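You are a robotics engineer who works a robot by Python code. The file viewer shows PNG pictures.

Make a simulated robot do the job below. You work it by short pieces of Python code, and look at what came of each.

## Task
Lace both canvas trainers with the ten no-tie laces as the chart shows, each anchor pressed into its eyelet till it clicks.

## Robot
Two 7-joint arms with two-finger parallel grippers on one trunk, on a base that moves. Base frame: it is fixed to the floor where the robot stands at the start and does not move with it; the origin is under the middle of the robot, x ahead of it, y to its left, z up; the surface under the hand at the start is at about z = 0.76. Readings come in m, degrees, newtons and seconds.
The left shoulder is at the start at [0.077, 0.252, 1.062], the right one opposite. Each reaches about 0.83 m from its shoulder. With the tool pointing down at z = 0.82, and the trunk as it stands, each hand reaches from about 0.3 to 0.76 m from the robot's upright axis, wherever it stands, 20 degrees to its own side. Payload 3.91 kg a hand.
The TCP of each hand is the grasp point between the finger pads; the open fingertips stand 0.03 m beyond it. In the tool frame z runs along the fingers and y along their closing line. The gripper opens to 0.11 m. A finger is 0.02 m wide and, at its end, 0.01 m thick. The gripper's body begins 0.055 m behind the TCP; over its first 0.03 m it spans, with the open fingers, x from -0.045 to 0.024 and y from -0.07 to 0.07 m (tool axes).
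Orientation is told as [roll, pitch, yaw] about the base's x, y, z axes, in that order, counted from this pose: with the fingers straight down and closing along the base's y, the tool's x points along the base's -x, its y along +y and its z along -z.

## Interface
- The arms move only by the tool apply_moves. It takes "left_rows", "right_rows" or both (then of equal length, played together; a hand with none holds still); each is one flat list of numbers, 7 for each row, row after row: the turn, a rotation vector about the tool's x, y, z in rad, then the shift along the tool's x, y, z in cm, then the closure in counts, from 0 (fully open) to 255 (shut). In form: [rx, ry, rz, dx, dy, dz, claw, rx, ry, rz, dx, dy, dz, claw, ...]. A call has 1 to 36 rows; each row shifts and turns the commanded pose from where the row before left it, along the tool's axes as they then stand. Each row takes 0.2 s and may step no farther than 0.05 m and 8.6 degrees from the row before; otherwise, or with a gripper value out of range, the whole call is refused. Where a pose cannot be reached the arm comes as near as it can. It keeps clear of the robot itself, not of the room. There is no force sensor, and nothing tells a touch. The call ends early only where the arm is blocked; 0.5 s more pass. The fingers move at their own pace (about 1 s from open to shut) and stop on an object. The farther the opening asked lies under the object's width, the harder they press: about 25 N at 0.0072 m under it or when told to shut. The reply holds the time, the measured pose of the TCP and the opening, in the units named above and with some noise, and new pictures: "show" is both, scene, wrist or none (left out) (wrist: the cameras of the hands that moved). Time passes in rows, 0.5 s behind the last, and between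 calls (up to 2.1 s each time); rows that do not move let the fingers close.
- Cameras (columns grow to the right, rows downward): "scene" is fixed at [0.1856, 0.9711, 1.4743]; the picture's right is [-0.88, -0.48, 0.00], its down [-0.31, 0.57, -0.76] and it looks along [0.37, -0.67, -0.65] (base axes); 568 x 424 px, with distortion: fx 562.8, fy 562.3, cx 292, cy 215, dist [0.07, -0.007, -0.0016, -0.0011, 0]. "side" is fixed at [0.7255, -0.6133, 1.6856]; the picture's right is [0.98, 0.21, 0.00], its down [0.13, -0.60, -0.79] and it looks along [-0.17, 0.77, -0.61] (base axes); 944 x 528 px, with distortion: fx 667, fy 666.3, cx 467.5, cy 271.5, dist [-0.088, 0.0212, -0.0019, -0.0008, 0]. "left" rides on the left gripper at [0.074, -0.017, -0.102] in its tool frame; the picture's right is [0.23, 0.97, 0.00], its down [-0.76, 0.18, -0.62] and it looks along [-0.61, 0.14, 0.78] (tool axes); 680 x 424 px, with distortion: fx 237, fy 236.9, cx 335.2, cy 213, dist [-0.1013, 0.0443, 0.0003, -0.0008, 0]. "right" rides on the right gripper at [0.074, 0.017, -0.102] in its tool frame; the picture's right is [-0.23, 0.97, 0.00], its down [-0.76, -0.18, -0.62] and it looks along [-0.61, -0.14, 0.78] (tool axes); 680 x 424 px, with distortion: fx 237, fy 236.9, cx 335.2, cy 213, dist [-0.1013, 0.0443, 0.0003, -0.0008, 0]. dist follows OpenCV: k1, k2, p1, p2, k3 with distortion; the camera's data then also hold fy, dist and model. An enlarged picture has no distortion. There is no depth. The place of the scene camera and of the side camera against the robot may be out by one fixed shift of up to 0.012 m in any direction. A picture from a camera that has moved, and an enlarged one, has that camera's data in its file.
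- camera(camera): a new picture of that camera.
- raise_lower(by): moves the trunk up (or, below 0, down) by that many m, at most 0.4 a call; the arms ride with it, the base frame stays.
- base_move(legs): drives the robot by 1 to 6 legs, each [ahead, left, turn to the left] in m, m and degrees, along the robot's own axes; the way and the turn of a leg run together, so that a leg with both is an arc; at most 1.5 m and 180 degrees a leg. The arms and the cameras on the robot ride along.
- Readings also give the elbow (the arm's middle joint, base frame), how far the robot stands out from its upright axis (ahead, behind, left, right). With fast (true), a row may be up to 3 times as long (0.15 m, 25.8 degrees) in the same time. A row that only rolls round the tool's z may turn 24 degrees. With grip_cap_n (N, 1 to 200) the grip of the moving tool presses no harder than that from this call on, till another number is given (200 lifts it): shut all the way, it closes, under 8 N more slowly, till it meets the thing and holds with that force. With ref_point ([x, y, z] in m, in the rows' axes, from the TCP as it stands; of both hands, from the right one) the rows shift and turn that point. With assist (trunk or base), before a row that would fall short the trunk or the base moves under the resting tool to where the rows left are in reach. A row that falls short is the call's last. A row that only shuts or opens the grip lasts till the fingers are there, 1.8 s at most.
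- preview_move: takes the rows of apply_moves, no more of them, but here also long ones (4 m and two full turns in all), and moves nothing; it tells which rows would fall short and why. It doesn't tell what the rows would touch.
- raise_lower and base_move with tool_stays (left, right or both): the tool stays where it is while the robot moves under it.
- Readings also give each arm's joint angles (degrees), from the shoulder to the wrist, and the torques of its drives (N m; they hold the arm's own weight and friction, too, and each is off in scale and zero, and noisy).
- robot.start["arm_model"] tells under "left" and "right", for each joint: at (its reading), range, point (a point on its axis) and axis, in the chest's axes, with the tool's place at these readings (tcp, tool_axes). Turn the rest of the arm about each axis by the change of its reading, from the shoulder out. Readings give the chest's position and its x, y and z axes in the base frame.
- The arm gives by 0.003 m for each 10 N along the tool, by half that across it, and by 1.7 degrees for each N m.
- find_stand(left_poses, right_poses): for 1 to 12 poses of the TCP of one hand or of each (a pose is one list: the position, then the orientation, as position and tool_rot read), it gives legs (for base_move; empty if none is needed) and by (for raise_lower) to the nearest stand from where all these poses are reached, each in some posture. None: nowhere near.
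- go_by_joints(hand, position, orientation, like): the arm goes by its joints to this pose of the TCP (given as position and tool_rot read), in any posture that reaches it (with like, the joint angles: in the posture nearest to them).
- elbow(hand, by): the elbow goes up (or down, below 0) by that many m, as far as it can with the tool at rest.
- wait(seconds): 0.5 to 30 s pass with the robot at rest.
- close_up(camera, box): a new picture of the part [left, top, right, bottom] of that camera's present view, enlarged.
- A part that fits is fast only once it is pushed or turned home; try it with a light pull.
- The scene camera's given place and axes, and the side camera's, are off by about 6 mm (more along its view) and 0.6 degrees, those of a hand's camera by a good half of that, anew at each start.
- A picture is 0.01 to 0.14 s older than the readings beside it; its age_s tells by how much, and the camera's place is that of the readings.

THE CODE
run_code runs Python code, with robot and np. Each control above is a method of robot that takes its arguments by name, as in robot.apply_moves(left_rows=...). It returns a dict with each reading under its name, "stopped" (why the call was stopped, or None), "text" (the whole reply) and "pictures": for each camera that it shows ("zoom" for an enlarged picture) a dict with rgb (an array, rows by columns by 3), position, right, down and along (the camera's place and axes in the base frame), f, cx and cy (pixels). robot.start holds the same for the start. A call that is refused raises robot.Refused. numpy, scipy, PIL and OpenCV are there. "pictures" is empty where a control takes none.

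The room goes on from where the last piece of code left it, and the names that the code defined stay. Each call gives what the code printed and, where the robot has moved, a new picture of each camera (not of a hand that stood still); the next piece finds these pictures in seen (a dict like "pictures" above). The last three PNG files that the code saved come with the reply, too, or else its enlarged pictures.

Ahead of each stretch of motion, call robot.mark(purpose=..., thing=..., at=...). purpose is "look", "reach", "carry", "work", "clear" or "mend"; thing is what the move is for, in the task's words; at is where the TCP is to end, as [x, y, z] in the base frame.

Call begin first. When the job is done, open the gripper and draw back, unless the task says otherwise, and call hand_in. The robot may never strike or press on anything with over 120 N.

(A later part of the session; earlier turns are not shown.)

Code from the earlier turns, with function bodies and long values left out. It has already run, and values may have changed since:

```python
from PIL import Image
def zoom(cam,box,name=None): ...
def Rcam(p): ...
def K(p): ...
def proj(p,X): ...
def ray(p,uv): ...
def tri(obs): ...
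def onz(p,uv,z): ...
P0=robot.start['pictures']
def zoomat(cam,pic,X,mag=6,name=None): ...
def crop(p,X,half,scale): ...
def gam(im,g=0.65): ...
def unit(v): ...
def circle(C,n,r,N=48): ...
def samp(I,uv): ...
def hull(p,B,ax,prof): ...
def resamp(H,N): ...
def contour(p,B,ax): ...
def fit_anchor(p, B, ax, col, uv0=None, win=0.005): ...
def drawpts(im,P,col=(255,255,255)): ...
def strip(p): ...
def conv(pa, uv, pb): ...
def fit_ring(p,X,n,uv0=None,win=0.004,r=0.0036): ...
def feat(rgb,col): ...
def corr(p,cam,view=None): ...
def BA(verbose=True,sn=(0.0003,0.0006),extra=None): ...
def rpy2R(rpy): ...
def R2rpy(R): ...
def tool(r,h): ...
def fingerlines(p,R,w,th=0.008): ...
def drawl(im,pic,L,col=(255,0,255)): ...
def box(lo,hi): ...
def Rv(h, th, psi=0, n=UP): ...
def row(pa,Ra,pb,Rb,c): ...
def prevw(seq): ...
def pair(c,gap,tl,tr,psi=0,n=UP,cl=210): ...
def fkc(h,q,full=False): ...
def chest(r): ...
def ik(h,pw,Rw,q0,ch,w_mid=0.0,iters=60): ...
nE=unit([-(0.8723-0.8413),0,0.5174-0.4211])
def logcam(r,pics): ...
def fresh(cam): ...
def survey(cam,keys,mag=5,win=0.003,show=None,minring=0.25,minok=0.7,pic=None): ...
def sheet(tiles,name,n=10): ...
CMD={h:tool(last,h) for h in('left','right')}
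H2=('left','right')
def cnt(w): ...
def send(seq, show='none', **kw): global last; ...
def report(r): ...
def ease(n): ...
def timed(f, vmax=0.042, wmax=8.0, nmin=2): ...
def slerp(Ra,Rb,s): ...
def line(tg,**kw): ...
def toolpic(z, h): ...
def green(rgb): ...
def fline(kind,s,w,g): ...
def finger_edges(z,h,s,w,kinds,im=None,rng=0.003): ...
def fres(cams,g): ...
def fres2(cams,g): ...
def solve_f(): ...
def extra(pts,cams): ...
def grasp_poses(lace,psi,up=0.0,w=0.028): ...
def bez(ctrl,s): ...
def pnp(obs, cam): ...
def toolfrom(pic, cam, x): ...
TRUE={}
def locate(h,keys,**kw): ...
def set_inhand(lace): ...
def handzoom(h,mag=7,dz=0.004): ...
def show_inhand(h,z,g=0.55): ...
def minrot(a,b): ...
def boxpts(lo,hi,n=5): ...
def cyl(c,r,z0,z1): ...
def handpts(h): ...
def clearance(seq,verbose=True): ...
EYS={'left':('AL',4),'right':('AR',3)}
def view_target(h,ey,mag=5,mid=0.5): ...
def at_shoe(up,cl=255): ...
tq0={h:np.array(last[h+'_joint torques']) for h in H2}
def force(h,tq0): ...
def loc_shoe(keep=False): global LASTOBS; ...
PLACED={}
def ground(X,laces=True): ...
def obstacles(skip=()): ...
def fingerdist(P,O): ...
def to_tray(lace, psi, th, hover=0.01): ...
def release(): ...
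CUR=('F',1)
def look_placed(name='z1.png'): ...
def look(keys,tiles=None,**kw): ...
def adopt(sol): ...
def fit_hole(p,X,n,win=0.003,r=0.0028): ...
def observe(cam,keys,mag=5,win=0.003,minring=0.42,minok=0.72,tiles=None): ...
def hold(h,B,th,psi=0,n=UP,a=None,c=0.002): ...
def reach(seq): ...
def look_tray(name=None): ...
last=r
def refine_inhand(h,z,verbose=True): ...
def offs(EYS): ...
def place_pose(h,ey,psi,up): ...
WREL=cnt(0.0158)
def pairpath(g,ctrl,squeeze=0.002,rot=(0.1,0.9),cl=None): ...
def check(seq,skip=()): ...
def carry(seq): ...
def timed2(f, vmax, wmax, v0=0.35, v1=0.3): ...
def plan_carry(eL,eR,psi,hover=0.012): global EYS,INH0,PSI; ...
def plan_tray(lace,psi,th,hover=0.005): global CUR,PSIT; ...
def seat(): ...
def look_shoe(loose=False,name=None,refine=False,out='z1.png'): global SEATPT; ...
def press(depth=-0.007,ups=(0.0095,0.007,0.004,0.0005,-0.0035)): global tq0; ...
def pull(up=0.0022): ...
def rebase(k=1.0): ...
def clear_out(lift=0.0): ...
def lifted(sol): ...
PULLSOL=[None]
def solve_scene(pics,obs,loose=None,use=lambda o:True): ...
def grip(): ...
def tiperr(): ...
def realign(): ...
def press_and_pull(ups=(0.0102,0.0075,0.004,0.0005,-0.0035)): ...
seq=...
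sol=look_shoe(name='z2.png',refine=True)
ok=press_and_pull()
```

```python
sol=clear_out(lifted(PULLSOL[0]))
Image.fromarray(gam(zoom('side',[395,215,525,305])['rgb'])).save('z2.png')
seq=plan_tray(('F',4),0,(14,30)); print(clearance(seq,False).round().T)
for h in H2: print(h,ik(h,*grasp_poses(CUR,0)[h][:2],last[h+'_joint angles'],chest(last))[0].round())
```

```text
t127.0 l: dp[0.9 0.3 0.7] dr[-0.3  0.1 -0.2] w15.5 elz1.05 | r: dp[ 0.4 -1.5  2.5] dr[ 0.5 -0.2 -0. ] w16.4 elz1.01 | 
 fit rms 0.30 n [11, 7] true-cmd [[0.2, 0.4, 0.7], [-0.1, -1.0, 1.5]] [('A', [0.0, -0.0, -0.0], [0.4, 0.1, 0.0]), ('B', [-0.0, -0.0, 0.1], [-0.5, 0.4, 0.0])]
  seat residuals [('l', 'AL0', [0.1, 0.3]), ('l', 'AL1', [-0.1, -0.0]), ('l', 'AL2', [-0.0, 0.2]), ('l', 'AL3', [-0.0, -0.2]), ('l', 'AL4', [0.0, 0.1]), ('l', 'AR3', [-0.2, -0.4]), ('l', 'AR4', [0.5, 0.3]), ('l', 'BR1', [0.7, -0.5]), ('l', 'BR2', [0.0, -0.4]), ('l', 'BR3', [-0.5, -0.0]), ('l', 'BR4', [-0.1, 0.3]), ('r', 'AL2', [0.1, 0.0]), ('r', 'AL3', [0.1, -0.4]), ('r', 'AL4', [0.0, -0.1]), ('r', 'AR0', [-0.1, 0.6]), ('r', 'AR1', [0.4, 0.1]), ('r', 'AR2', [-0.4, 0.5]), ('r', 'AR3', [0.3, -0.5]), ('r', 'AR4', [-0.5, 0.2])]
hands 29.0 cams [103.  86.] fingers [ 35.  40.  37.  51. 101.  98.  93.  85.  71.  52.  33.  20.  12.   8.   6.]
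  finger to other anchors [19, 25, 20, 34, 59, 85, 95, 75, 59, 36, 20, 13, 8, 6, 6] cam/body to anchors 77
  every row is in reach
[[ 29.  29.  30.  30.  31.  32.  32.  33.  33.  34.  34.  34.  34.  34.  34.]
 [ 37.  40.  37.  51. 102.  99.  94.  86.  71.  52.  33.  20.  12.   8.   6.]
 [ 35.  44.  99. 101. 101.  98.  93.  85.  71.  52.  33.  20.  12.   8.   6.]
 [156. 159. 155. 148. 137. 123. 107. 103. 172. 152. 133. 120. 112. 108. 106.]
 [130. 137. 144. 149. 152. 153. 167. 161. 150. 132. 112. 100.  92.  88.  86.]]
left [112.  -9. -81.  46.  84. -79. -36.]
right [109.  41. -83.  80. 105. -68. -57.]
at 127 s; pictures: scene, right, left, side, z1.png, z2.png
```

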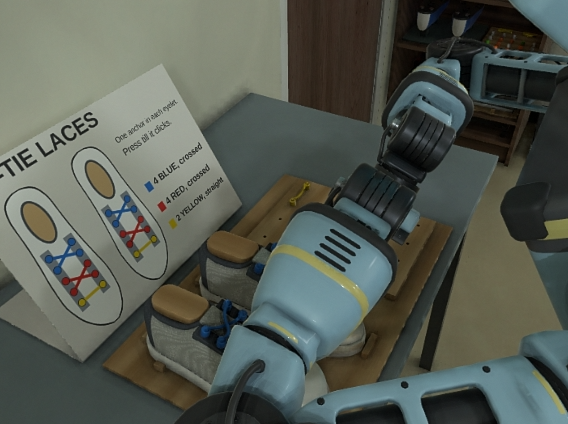

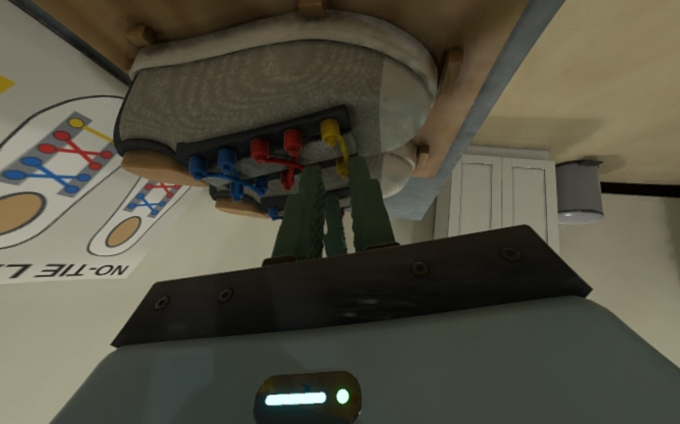

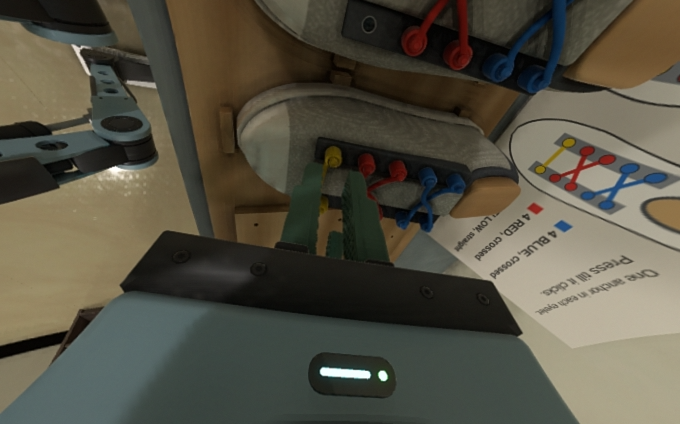

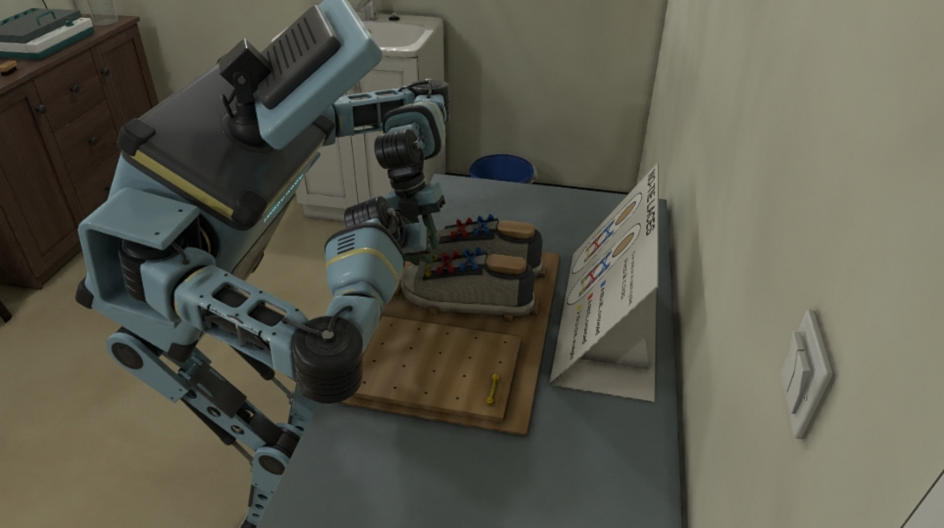

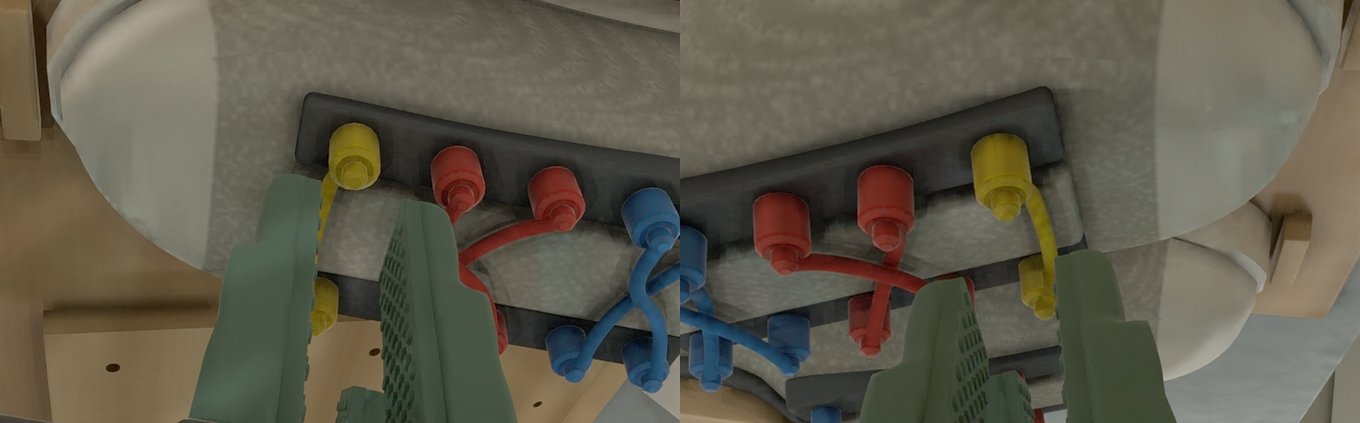

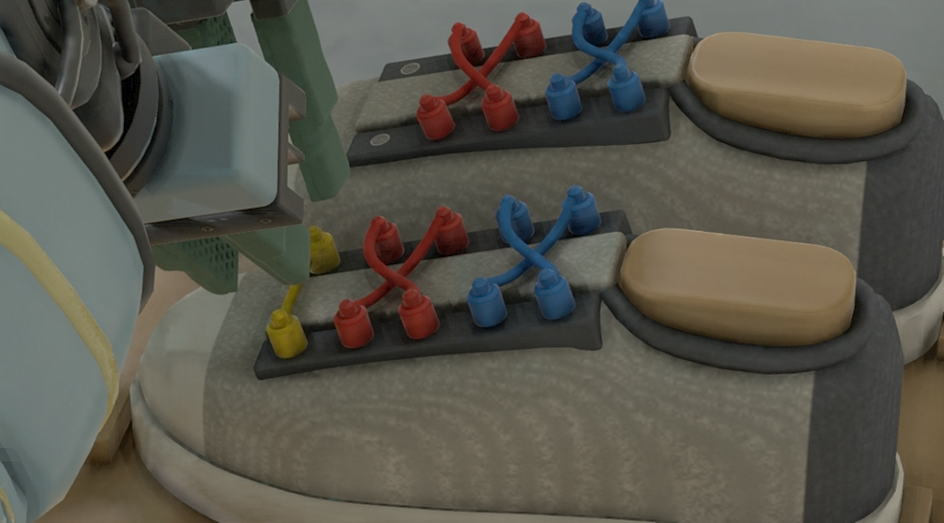

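```python
reach(seq); sol=look_tray()
ok=max(np.linalg.norm(TRUE[h][0]-CMD[h][0]) for h in H2)<0.0045 and np.median(np.abs(sol['res']))<0.2
if ok: ok=grip()
if ok:
    seq=plan_carry(('BL',0),('BR',0),0,hover=0.013); c=clearance(seq,False); print(c.round().T)
    if c[:,0].min()>20 and c[:,3:].min()>15 and c[2:-5,1:3].min()>25:
        carry(seq); sol=look_shoe(name='z2.png',refine=True); print(tiperr())
```

```text
t130.4 l: dp[ 1.  -1.8 -0.8] dr[ 0.3  0.2 -0.2] w24.3 elz1.01 | r: dp[-1.4 -0.5 -2. ] dr[ 0.3 -0.  -0.1] w24.5 elz0.99 | 
 fit rms 0.11 n [9, 12] true-cmd [[0.5, -1.0, -1.5], [-1.8, 0.3, -1.5]] []
t131.6 l: dp[ 0.7 -0.9  1.2] dr[ 0.2  0.1 -0.1] w10.3 elz1.00 | r: dp[-0.3  1.5  1.1] dr[ 0.4 -0.  -0.1] w10.7 elz0.99 | 
 fit rms 0.10 n [7, 8] true-cmd [[0.4, -0.5, 0.3], [-0.5, 0.6, -0.1]] []
left anchor in tool [ 2.8259 -0.3536 33.4935] [-0.2378 -0.0022 -0.9713]
right anchor in tool [ 7.1795 -0.5218 33.1469] [-0.5052  0.0009 -0.863 ]
  low corner above underside [2.2, 1.7] contact begins at [4.1, 4.2]
hands 26.0 cams [105.  81.] fingers [  5.  14.  30.  57.  87. 108. 123. 134. 112.  55.  63.  67.  69.  67.  61.  51.  38.  27.  20.  16.  14.]
  finger to other anchors [183, 183, 183, 177, 162, 137, 111, 83, 59, 44, 46, 49, 52, 48, 45, 34, 22, 14, 10, 8, 7] cam/body to anchors 61
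  every row is in reach
  pins: over ground [-5, 4, 21, 48, 77, 99, 115, 126, 133, 48, 55, 59, 60, 58, 52, 41, 28, 17, 10, 6, 5] to anchors [239, 235, 228, 212, 185, 154, 122, 91, 61, 39, 37, 40, 47, 40, 33, 33, 24, 20, 19, 19, 19]
  at seat: finger to neighbours [4.8, 4.8] opened [2.3, 2.3]
[[ 33.  33.  33.  33.  33.  32.  31.  30.  29.  28.  27.  26.  26.  26.  26.  26.  26.  26.  26.  26.  26.]
 [  5.  14.  31.  58.  87. 109. 124. 134. 112.  55.  63.  68.  69.  68.  62.  51.  38.  28.  20.  17.  15.]
 [  5.  14.  30.  57.  87. 108. 123. 134. 140. 144.  73.  67.  69.  67.  61.  51.  38.  27.  20.  16.  14.]
 [105. 114. 131. 158. 189. 105. 121. 137. 151. 161. 169. 174. 175. 178. 224. 209. 195. 184. 178. 174. 173.]
 [ 84.  93. 110. 137. 166. 187. 195. 196. 202. 204. 204. 200. 194. 185. 146. 118. 104.  94.  86.  83.  81.]]
t136.1 l: dp[-0.4 -1.4 -1. ] dr[-0.1  0.   0.2] w10.3 elz1.04 | r: dp[ 0.4 -2.1  2.4] dr[ 0.3  0.1 -0.1] w10.7 elz1.05 | 
 fit rms 0.27 n [7, 9] true-cmd [[0.6, -0.7, -1.0], [0.4, -1.4, 2.4]] [('A', [-0.0, 0.0, 0.0], [-0.2, 0.0, -0.0]), ('B', [0.0, 0.0, 0.1], [0.3, -0.0, -0.0])]
  inhand left edges 45 shift [-0.2 -0.3  0.1] tilts [-3.3 -0.2] at [ 2.2 -0.4 33.6]
  inhand right edges 52 shift [-0.1  0.2  0.3] tilts [-4.8  0.2] at [ 6.6  0.2 33.8]
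  left: head vs eyelet  along -0.4 across -1.2 up 11.9 | pin tip along -0.4 across -1.6 tilt 3.3
  right: head vs eyelet  along 0.5 across -0.3 up 15.2 | pin tip along 0.5 across 0.2 tilt 5.1
[1.5550109695454688, 0.5016937178856863]
at 136 s; pictures: scene, right, left, side, z3.png, z2.png, z1.png
```

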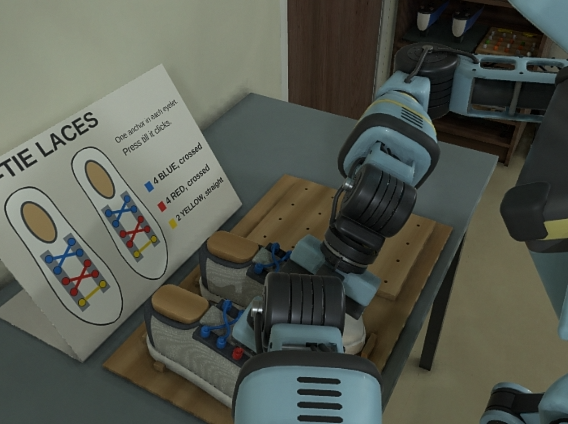

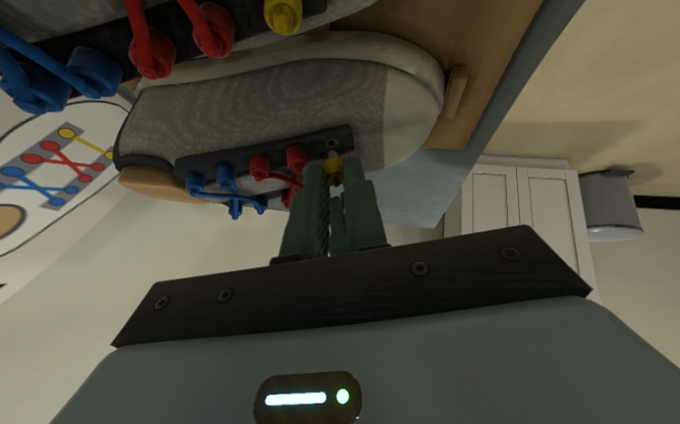

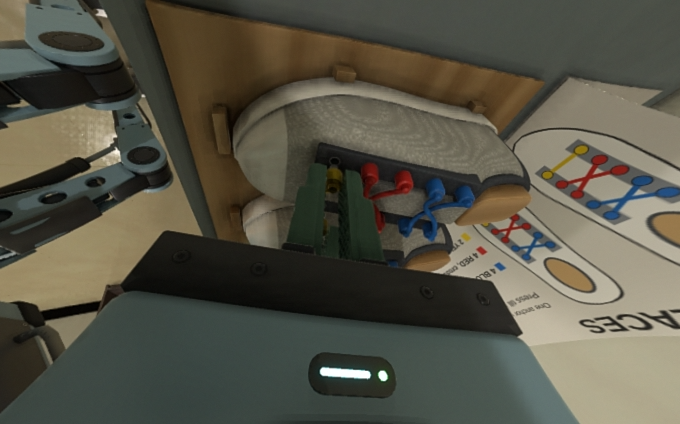

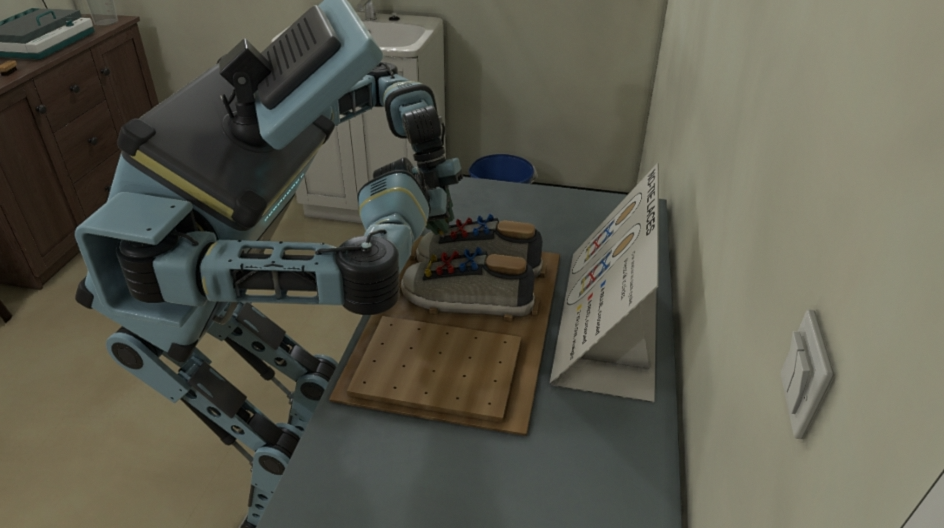

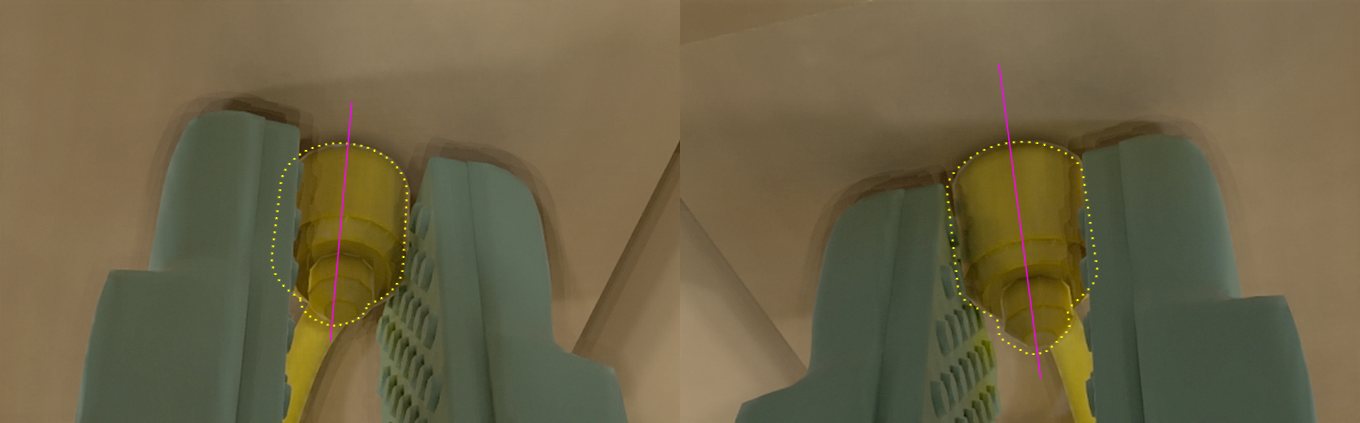

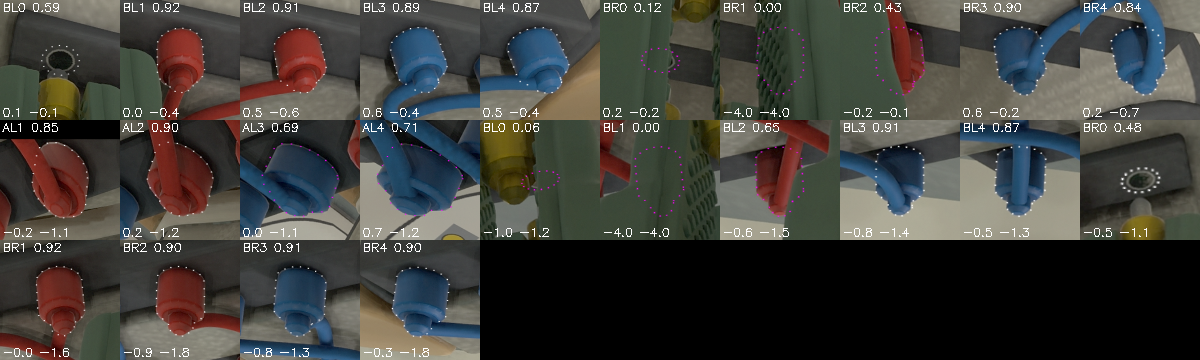

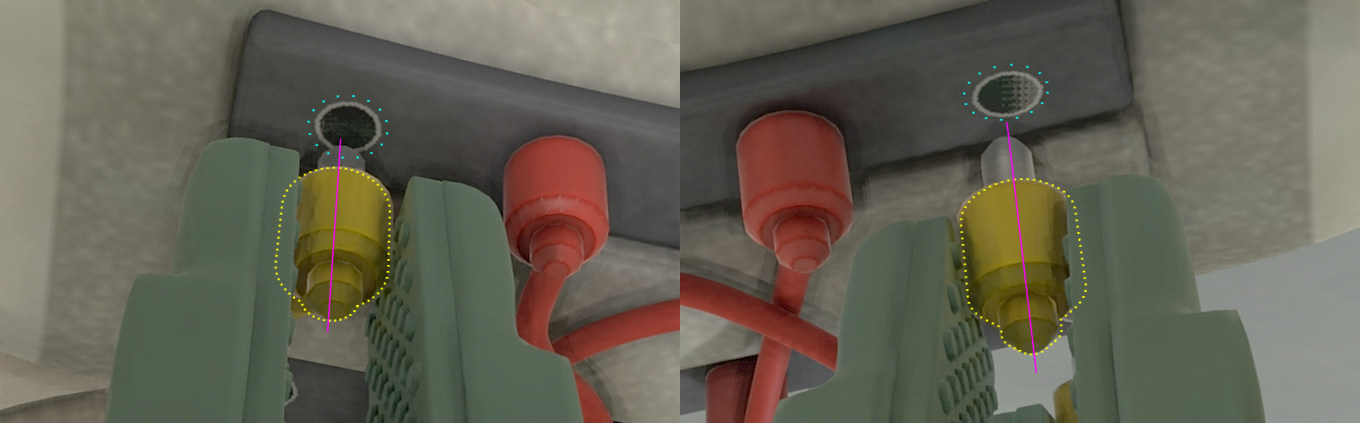

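```python
ok=press_and_pull(ups=(0.0105,0.0078,0.004,0.0005,-0.0035)); print(ok)
```

```text
t137.7 l: dp[-2.6  0.6  4.9] dr[-0.2  0.1  0.2] w10.3 elz1.04 | r: dp[-2.9 -0.8  5.4] dr[ 0.8 -0.2  0.1] w10.5 elz1.04 | 
  force [array([ 0.7,  2. , -5.5]), array([ -1.4,  -0.1, -12.3])]
 fit rms 0.20 n [5, 9] true-cmd [[-1.4, -0.6, 5.2], [-2.1, 0.2, 5.3]] [('A', [-0.0, 0.0, 0.0], [0.2, -0.1, -0.0]), ('B', [0.3, -0.4, 0.1], [0.5, -0.3, -0.4])]
  inhand left edges 43 shift [-0.4 -0.4 -0. ] tilts [-3.6  0. ] at [ 2.  -0.4 33.6]
  inhand right edges 48 shift [-0.2  0.1  0.1] tilts [-2.8 -0.2] at [ 6.7  0.1 33.5]
  left: head vs eyelet  along -0.1 across -0.4 up -0.8 | pin tip along -0.1 across -0.8 tilt 3.7
  right: head vs eyelet  along -0.5 across 0.5 up -0.0 | pin tip along -0.4 across 0.9 tilt 3.5
t138.6 l: dp[ 0.5  0.7 -0.3] dr[-0.1  0.   0.2] w10.3 elz1.04 | r: dp[1.8 0.8 0.3] dr[0.2 0.3 0.2] w10.5 elz1.04 | 
  force [array([-2.1,  3. ,  7.2]), array([ 2.3, -2. ,  0.8])]
 fit rms 0.20 n [5, 9] true-cmd [[1.5, 0.4, -0.4], [1.3, 0.3, -0.5]] [('A', [0.0, -0.0, -0.0], [0.6, -0.4, 0.0]), ('B', [0.4, 0.2, -0.1], [1.7, 0.2, 1.3])]
  left: head vs eyelet  along -0.8 across 0.0 up 0.1 | pin tip along -0.8 across -0.3 tilt 3.6
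  right: head vs eyelet  along -1.0 across -0.1 up 0.5 | pin tip along -1.0 across 0.2 tilt 2.9
  seat pressed [-0.8 -0. ] pulled [0.1 0.5] shoe lifted 0.9
False
at 139 s; pictures: scene, right, left, side, z2.png, z3.png
```

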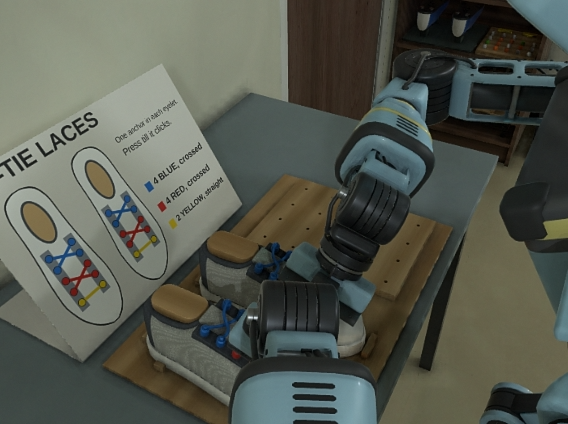

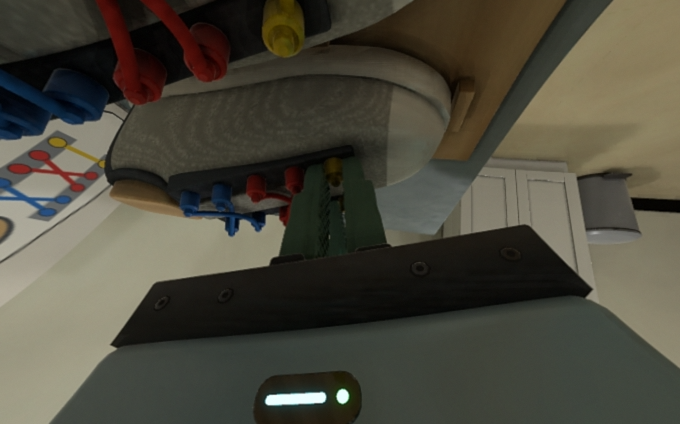

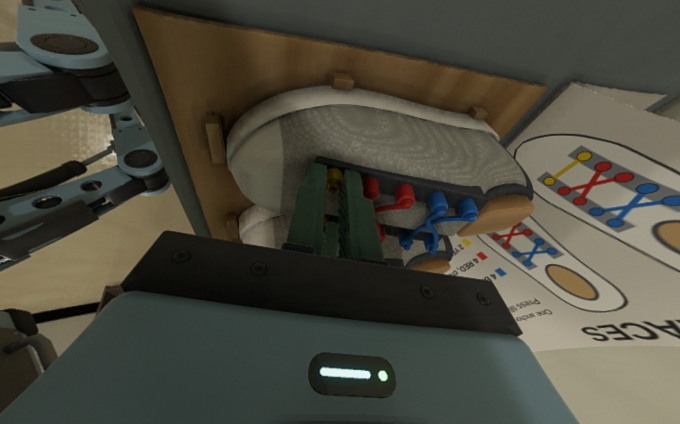

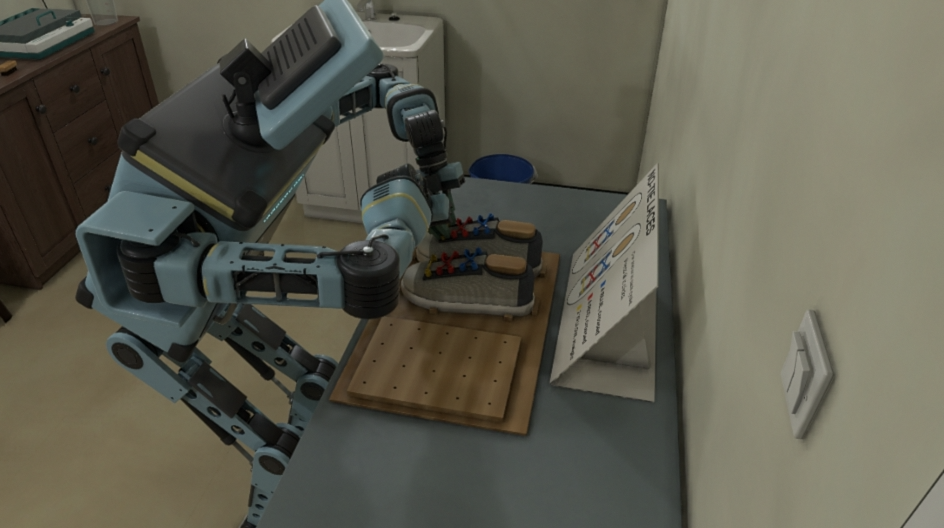

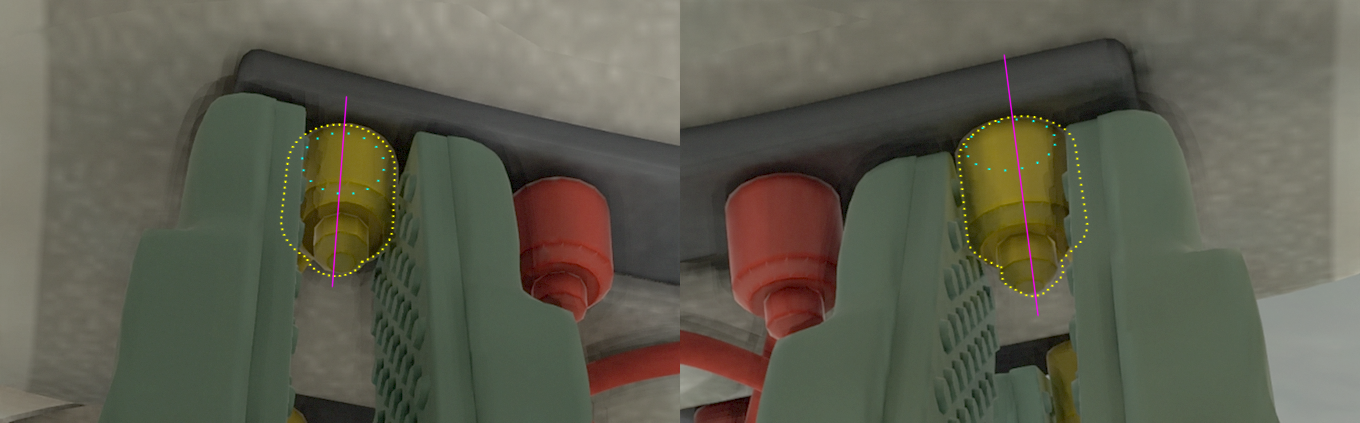

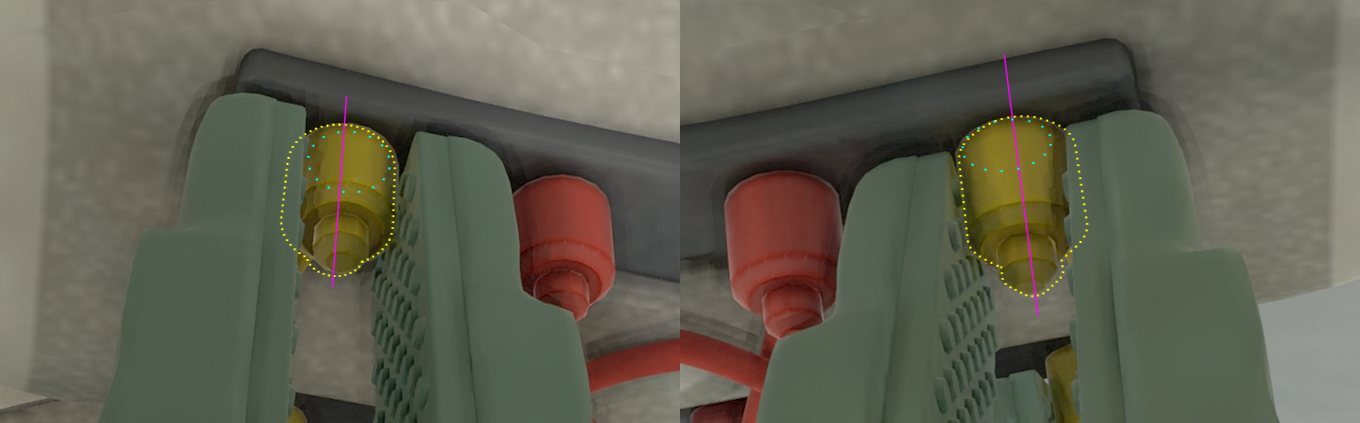

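```python
r=send([at_shoe({'left':-0.0008,'right':0.0025})])
print('  force',[force(h,tq0) for h in H2])
sol=look_shoe(loose=True,out='z3.png'); print(seat(),lifted(sol))
```

```text
t139.1 l: dp[-1.4  1.5  2.7] dr[-0.   0.1  0.2] w10.3 elz1.04 | r: dp[ 1.8  1.  -0.5] dr[0.  0.2 0.1] w10.5 elz1.04 | 
  force [array([-0.3,  2.1,  5.5]), array([ 2.3, -0.9,  3. ])]
 fit rms 0.18 n [5, 8] true-cmd [[0.5, 0.4, 1.6], [1.3, 0.8, -1.3]] [('A', [0.0, -0.0, 0.0], [0.6, -0.1, 0.0]), ('B', [0.1, 0.2, -0.1], [1.3, 0.7, 1.0])]
  left: head vs eyelet  along -0.6 across -0.3 up -0.2 | pin tip along -0.7 across -0.6 tilt 3.6
  right: head vs eyelet  along -0.8 across -0.1 up 0.2 | pin tip along -0.8 across 0.2 tilt 2.7
[-0.21508208919699853, 0.22239951457763665] 0.0007148924160284634
at 139 s; pictures: scene, side, z3.png
```

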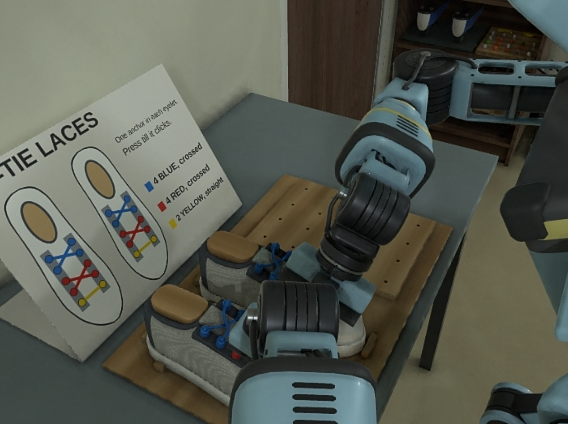

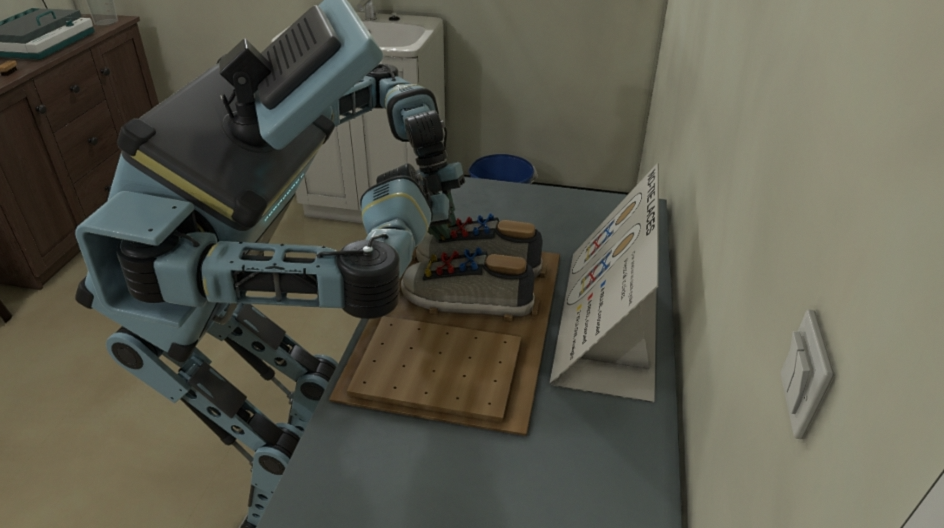

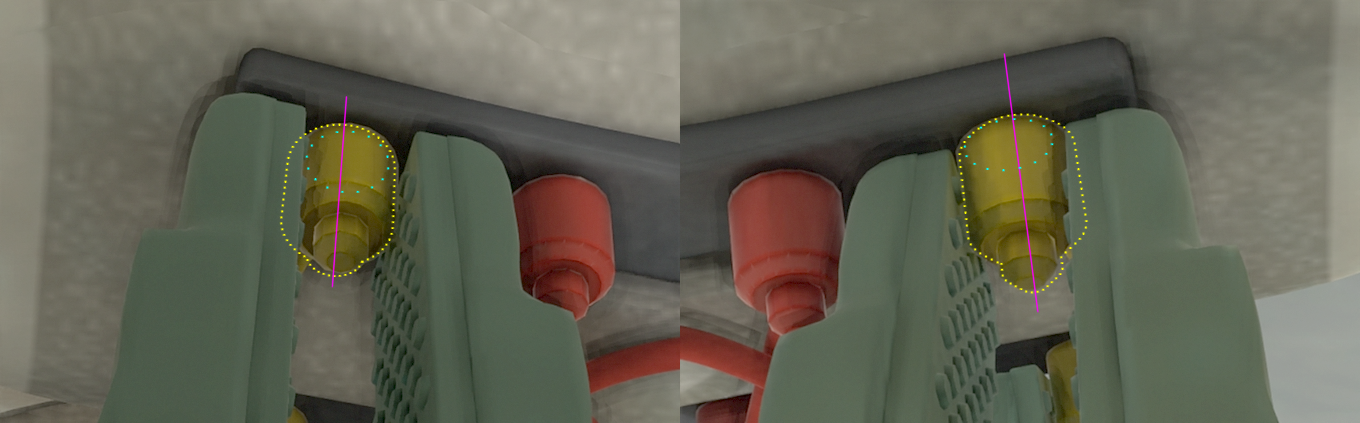

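```python
a=at_shoe(-0.0005)
seq=[a,{h:a[h][:2]+(WREL,) for h in H2}]+[{h:(a[h][0]+nE*u,a[h][1],WREL) for h in H2} for u in(0.005,0.015,0.028)]
robot.mark(purpose='clear',thing='yellow lace',at=list(map(float,seq[-1]['left'][0])))
r=send(seq)
for h in H2: PLACED[EYS[h]]='y'
look_placed()
# plan the way back: up, apart and toward the robot, opening the fingers
tg={'left':(np.array([0.40,0.74,1.03]),Rv('left',12),0),'right':(np.array([0.40,0.12,1.03]),Rv('right',15),0)}
a=dict(CMD)
def f(s): return {h:(bez([a[h][0],a[h][0]+nE*0.02+[0,0.01 if h=='left' else -0.04,0.10],tg[h][0]],s),slerp(a[h][1],tg[h][1],np.clip((s-0.2)/0.8,0,1)),int(np.interp(s,[0.25,0.6],[WREL,0]))) for h in H2}
seq=timed(f,vmax=0.042); check(seq)
for h in H2:
    q,err,m,pts=ik(h,*tg[h][:2],last[h+'_joint angles'],chest(last)); print(h,q.round(),err,pts[3],pts[5], proj(P0['scene'],[pts[3],pts[5],tg[h][0]]).round().tolist())
```

```text
t140.7 l: dp[0.1 1.5 2.9] dr[-0.   0.2  0.1] w15.6 elz1.05 | r: dp[-0.3 -0.1 -1.7] dr[ 0.3 -0.1 -0. ] w16.3 elz1.06 | 
hands 34.0 cams [200. 110.] fingers [ 43.  61.  80.  97. 112. 124. 198. 197. 203. 208. 212. 214. 216. 217. 219.]
  finger to other anchors [27, 45, 64, 76, 91, 98, 116, 126, 135, 143, 150, 157, 163, 167, 170] cam/body to anchors 89
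  every row is in reach
left [ 122.   80.  -61.  112.  112. -109.  -51.] 3.075808553253869e-16 [0.1585 0.9107 1.0753] [0.3999 0.7795 1.2158] [[400.0, 787.0], [146.0, 247.0], [208.0, 368.0]]
right [134.  59. -74. 123. 116. -94. -21.] 3.0876849926283025e-16 [ 0.2667 -0.1875  1.1098] [0.3999 0.0708 1.2136] [[560.0, -10.0], [457.0, -42.0], [425.0, 87.0]]
at 141 s; pictures: scene, right, left, side, z1.png
```

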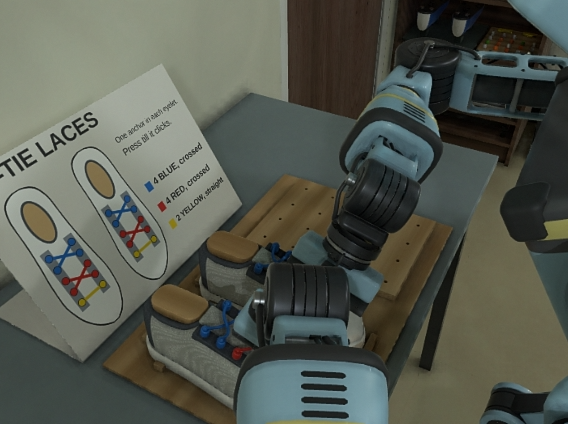

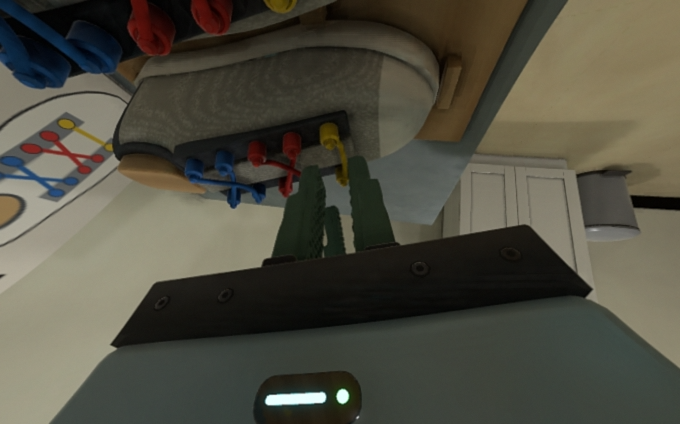

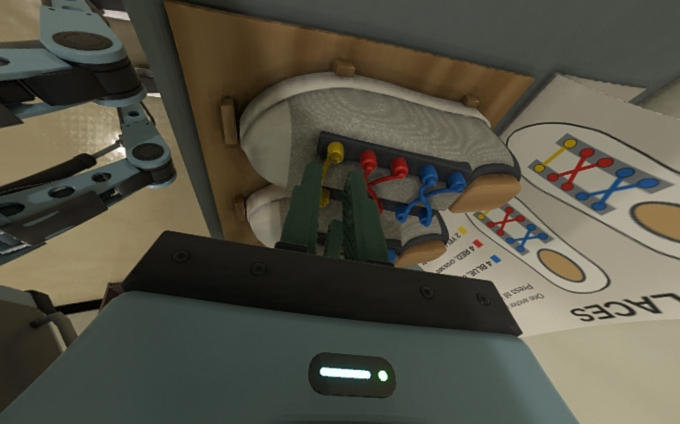

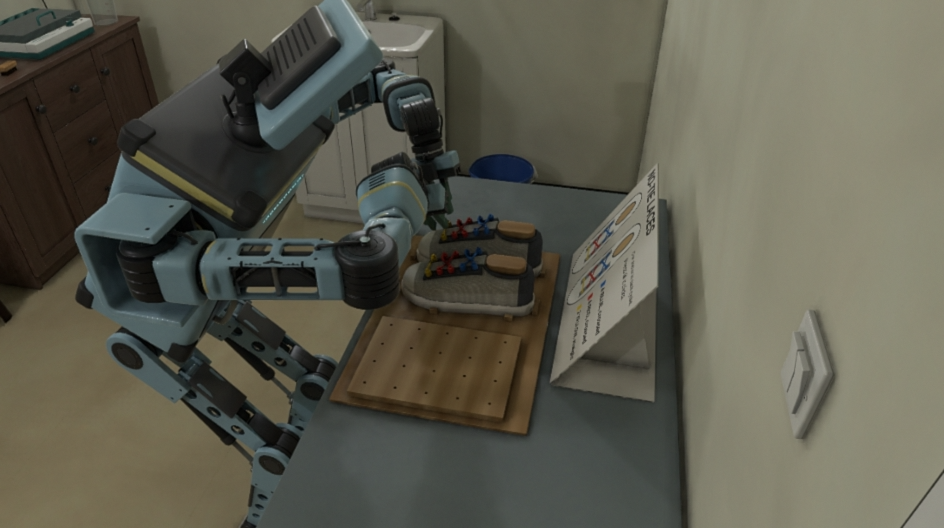

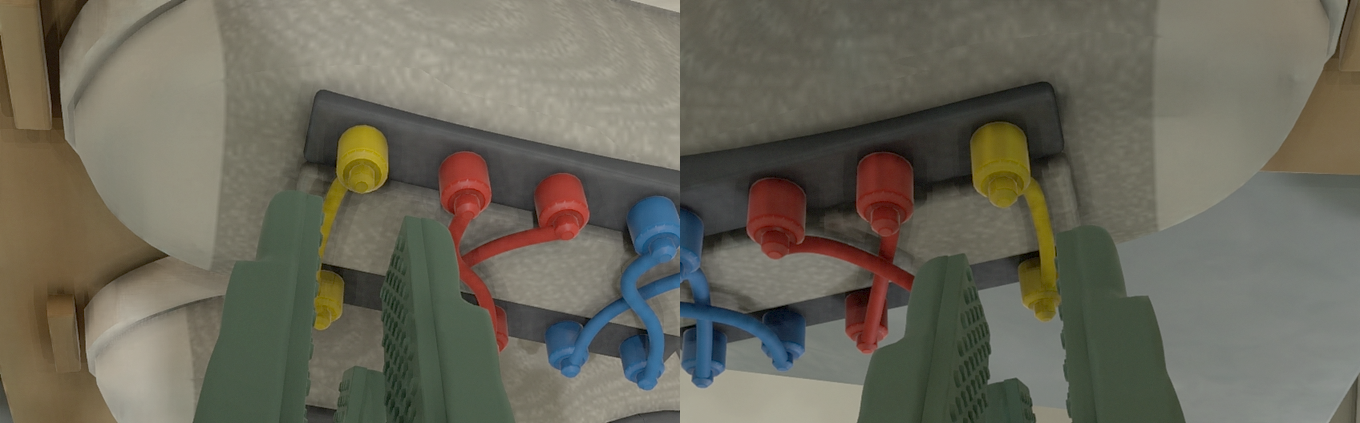

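```python
tg={'left':(np.array([0.41,0.68,1.01]),Rv('left',15),0),'right':(np.array([0.37,0.25,1.0]),Rv('right',22),0)}
a=dict(CMD)
def f(s): return {h:(bez([a[h][0],a[h][0]+nE*0.02+[0,0.01 if h=='left' else -0.04,0.09],tg[h][0]],s),slerp(a[h][1],tg[h][1],np.clip((s-0.15)/0.85,0,1)),int(np.interp(s,[0.2,0.55],[WREL,0]))) for h in H2}
seq=timed(f,vmax=0.042); check(seq)
robot.mark(purpose='clear',thing='laced trainers',at=list(map(float,tg['left'][0])))
r=send(seq)
Image.fromarray(gam(zoom('side',[400,200,555,322])['rgb'])).save('z1.png')
ims=[gam(zoomat(h,corr(fresh(h),h),np.array([0.47,0.52,0.86]),2.6)['rgb'])[:423] for h in H2]
Image.fromarray(np.hstack(ims)).save('z2.png')
```

```text
hands 35.0 cams [201. 111.] fingers [ 44.  65.  85. 103. 117. 127. 137. 186. 188. 188. 188.]
  finger to other anchors [28, 47, 67, 79, 89, 99, 108, 112, 114, 116, 117] cam/body to anchors 90
  every row is in reach
t143.3 l: dp[ 0.1 -0.3  3.9] dr[-0.1  0.2  0. ] w109.8 elz1.07 | r: dp[ 1.7  0.1 -3.6] dr[ 0.4 -0.1 -0.3] w110.1 elz1.09 |
at 143 s; pictures: scene, right, left, side, z1.png, z2.png
```

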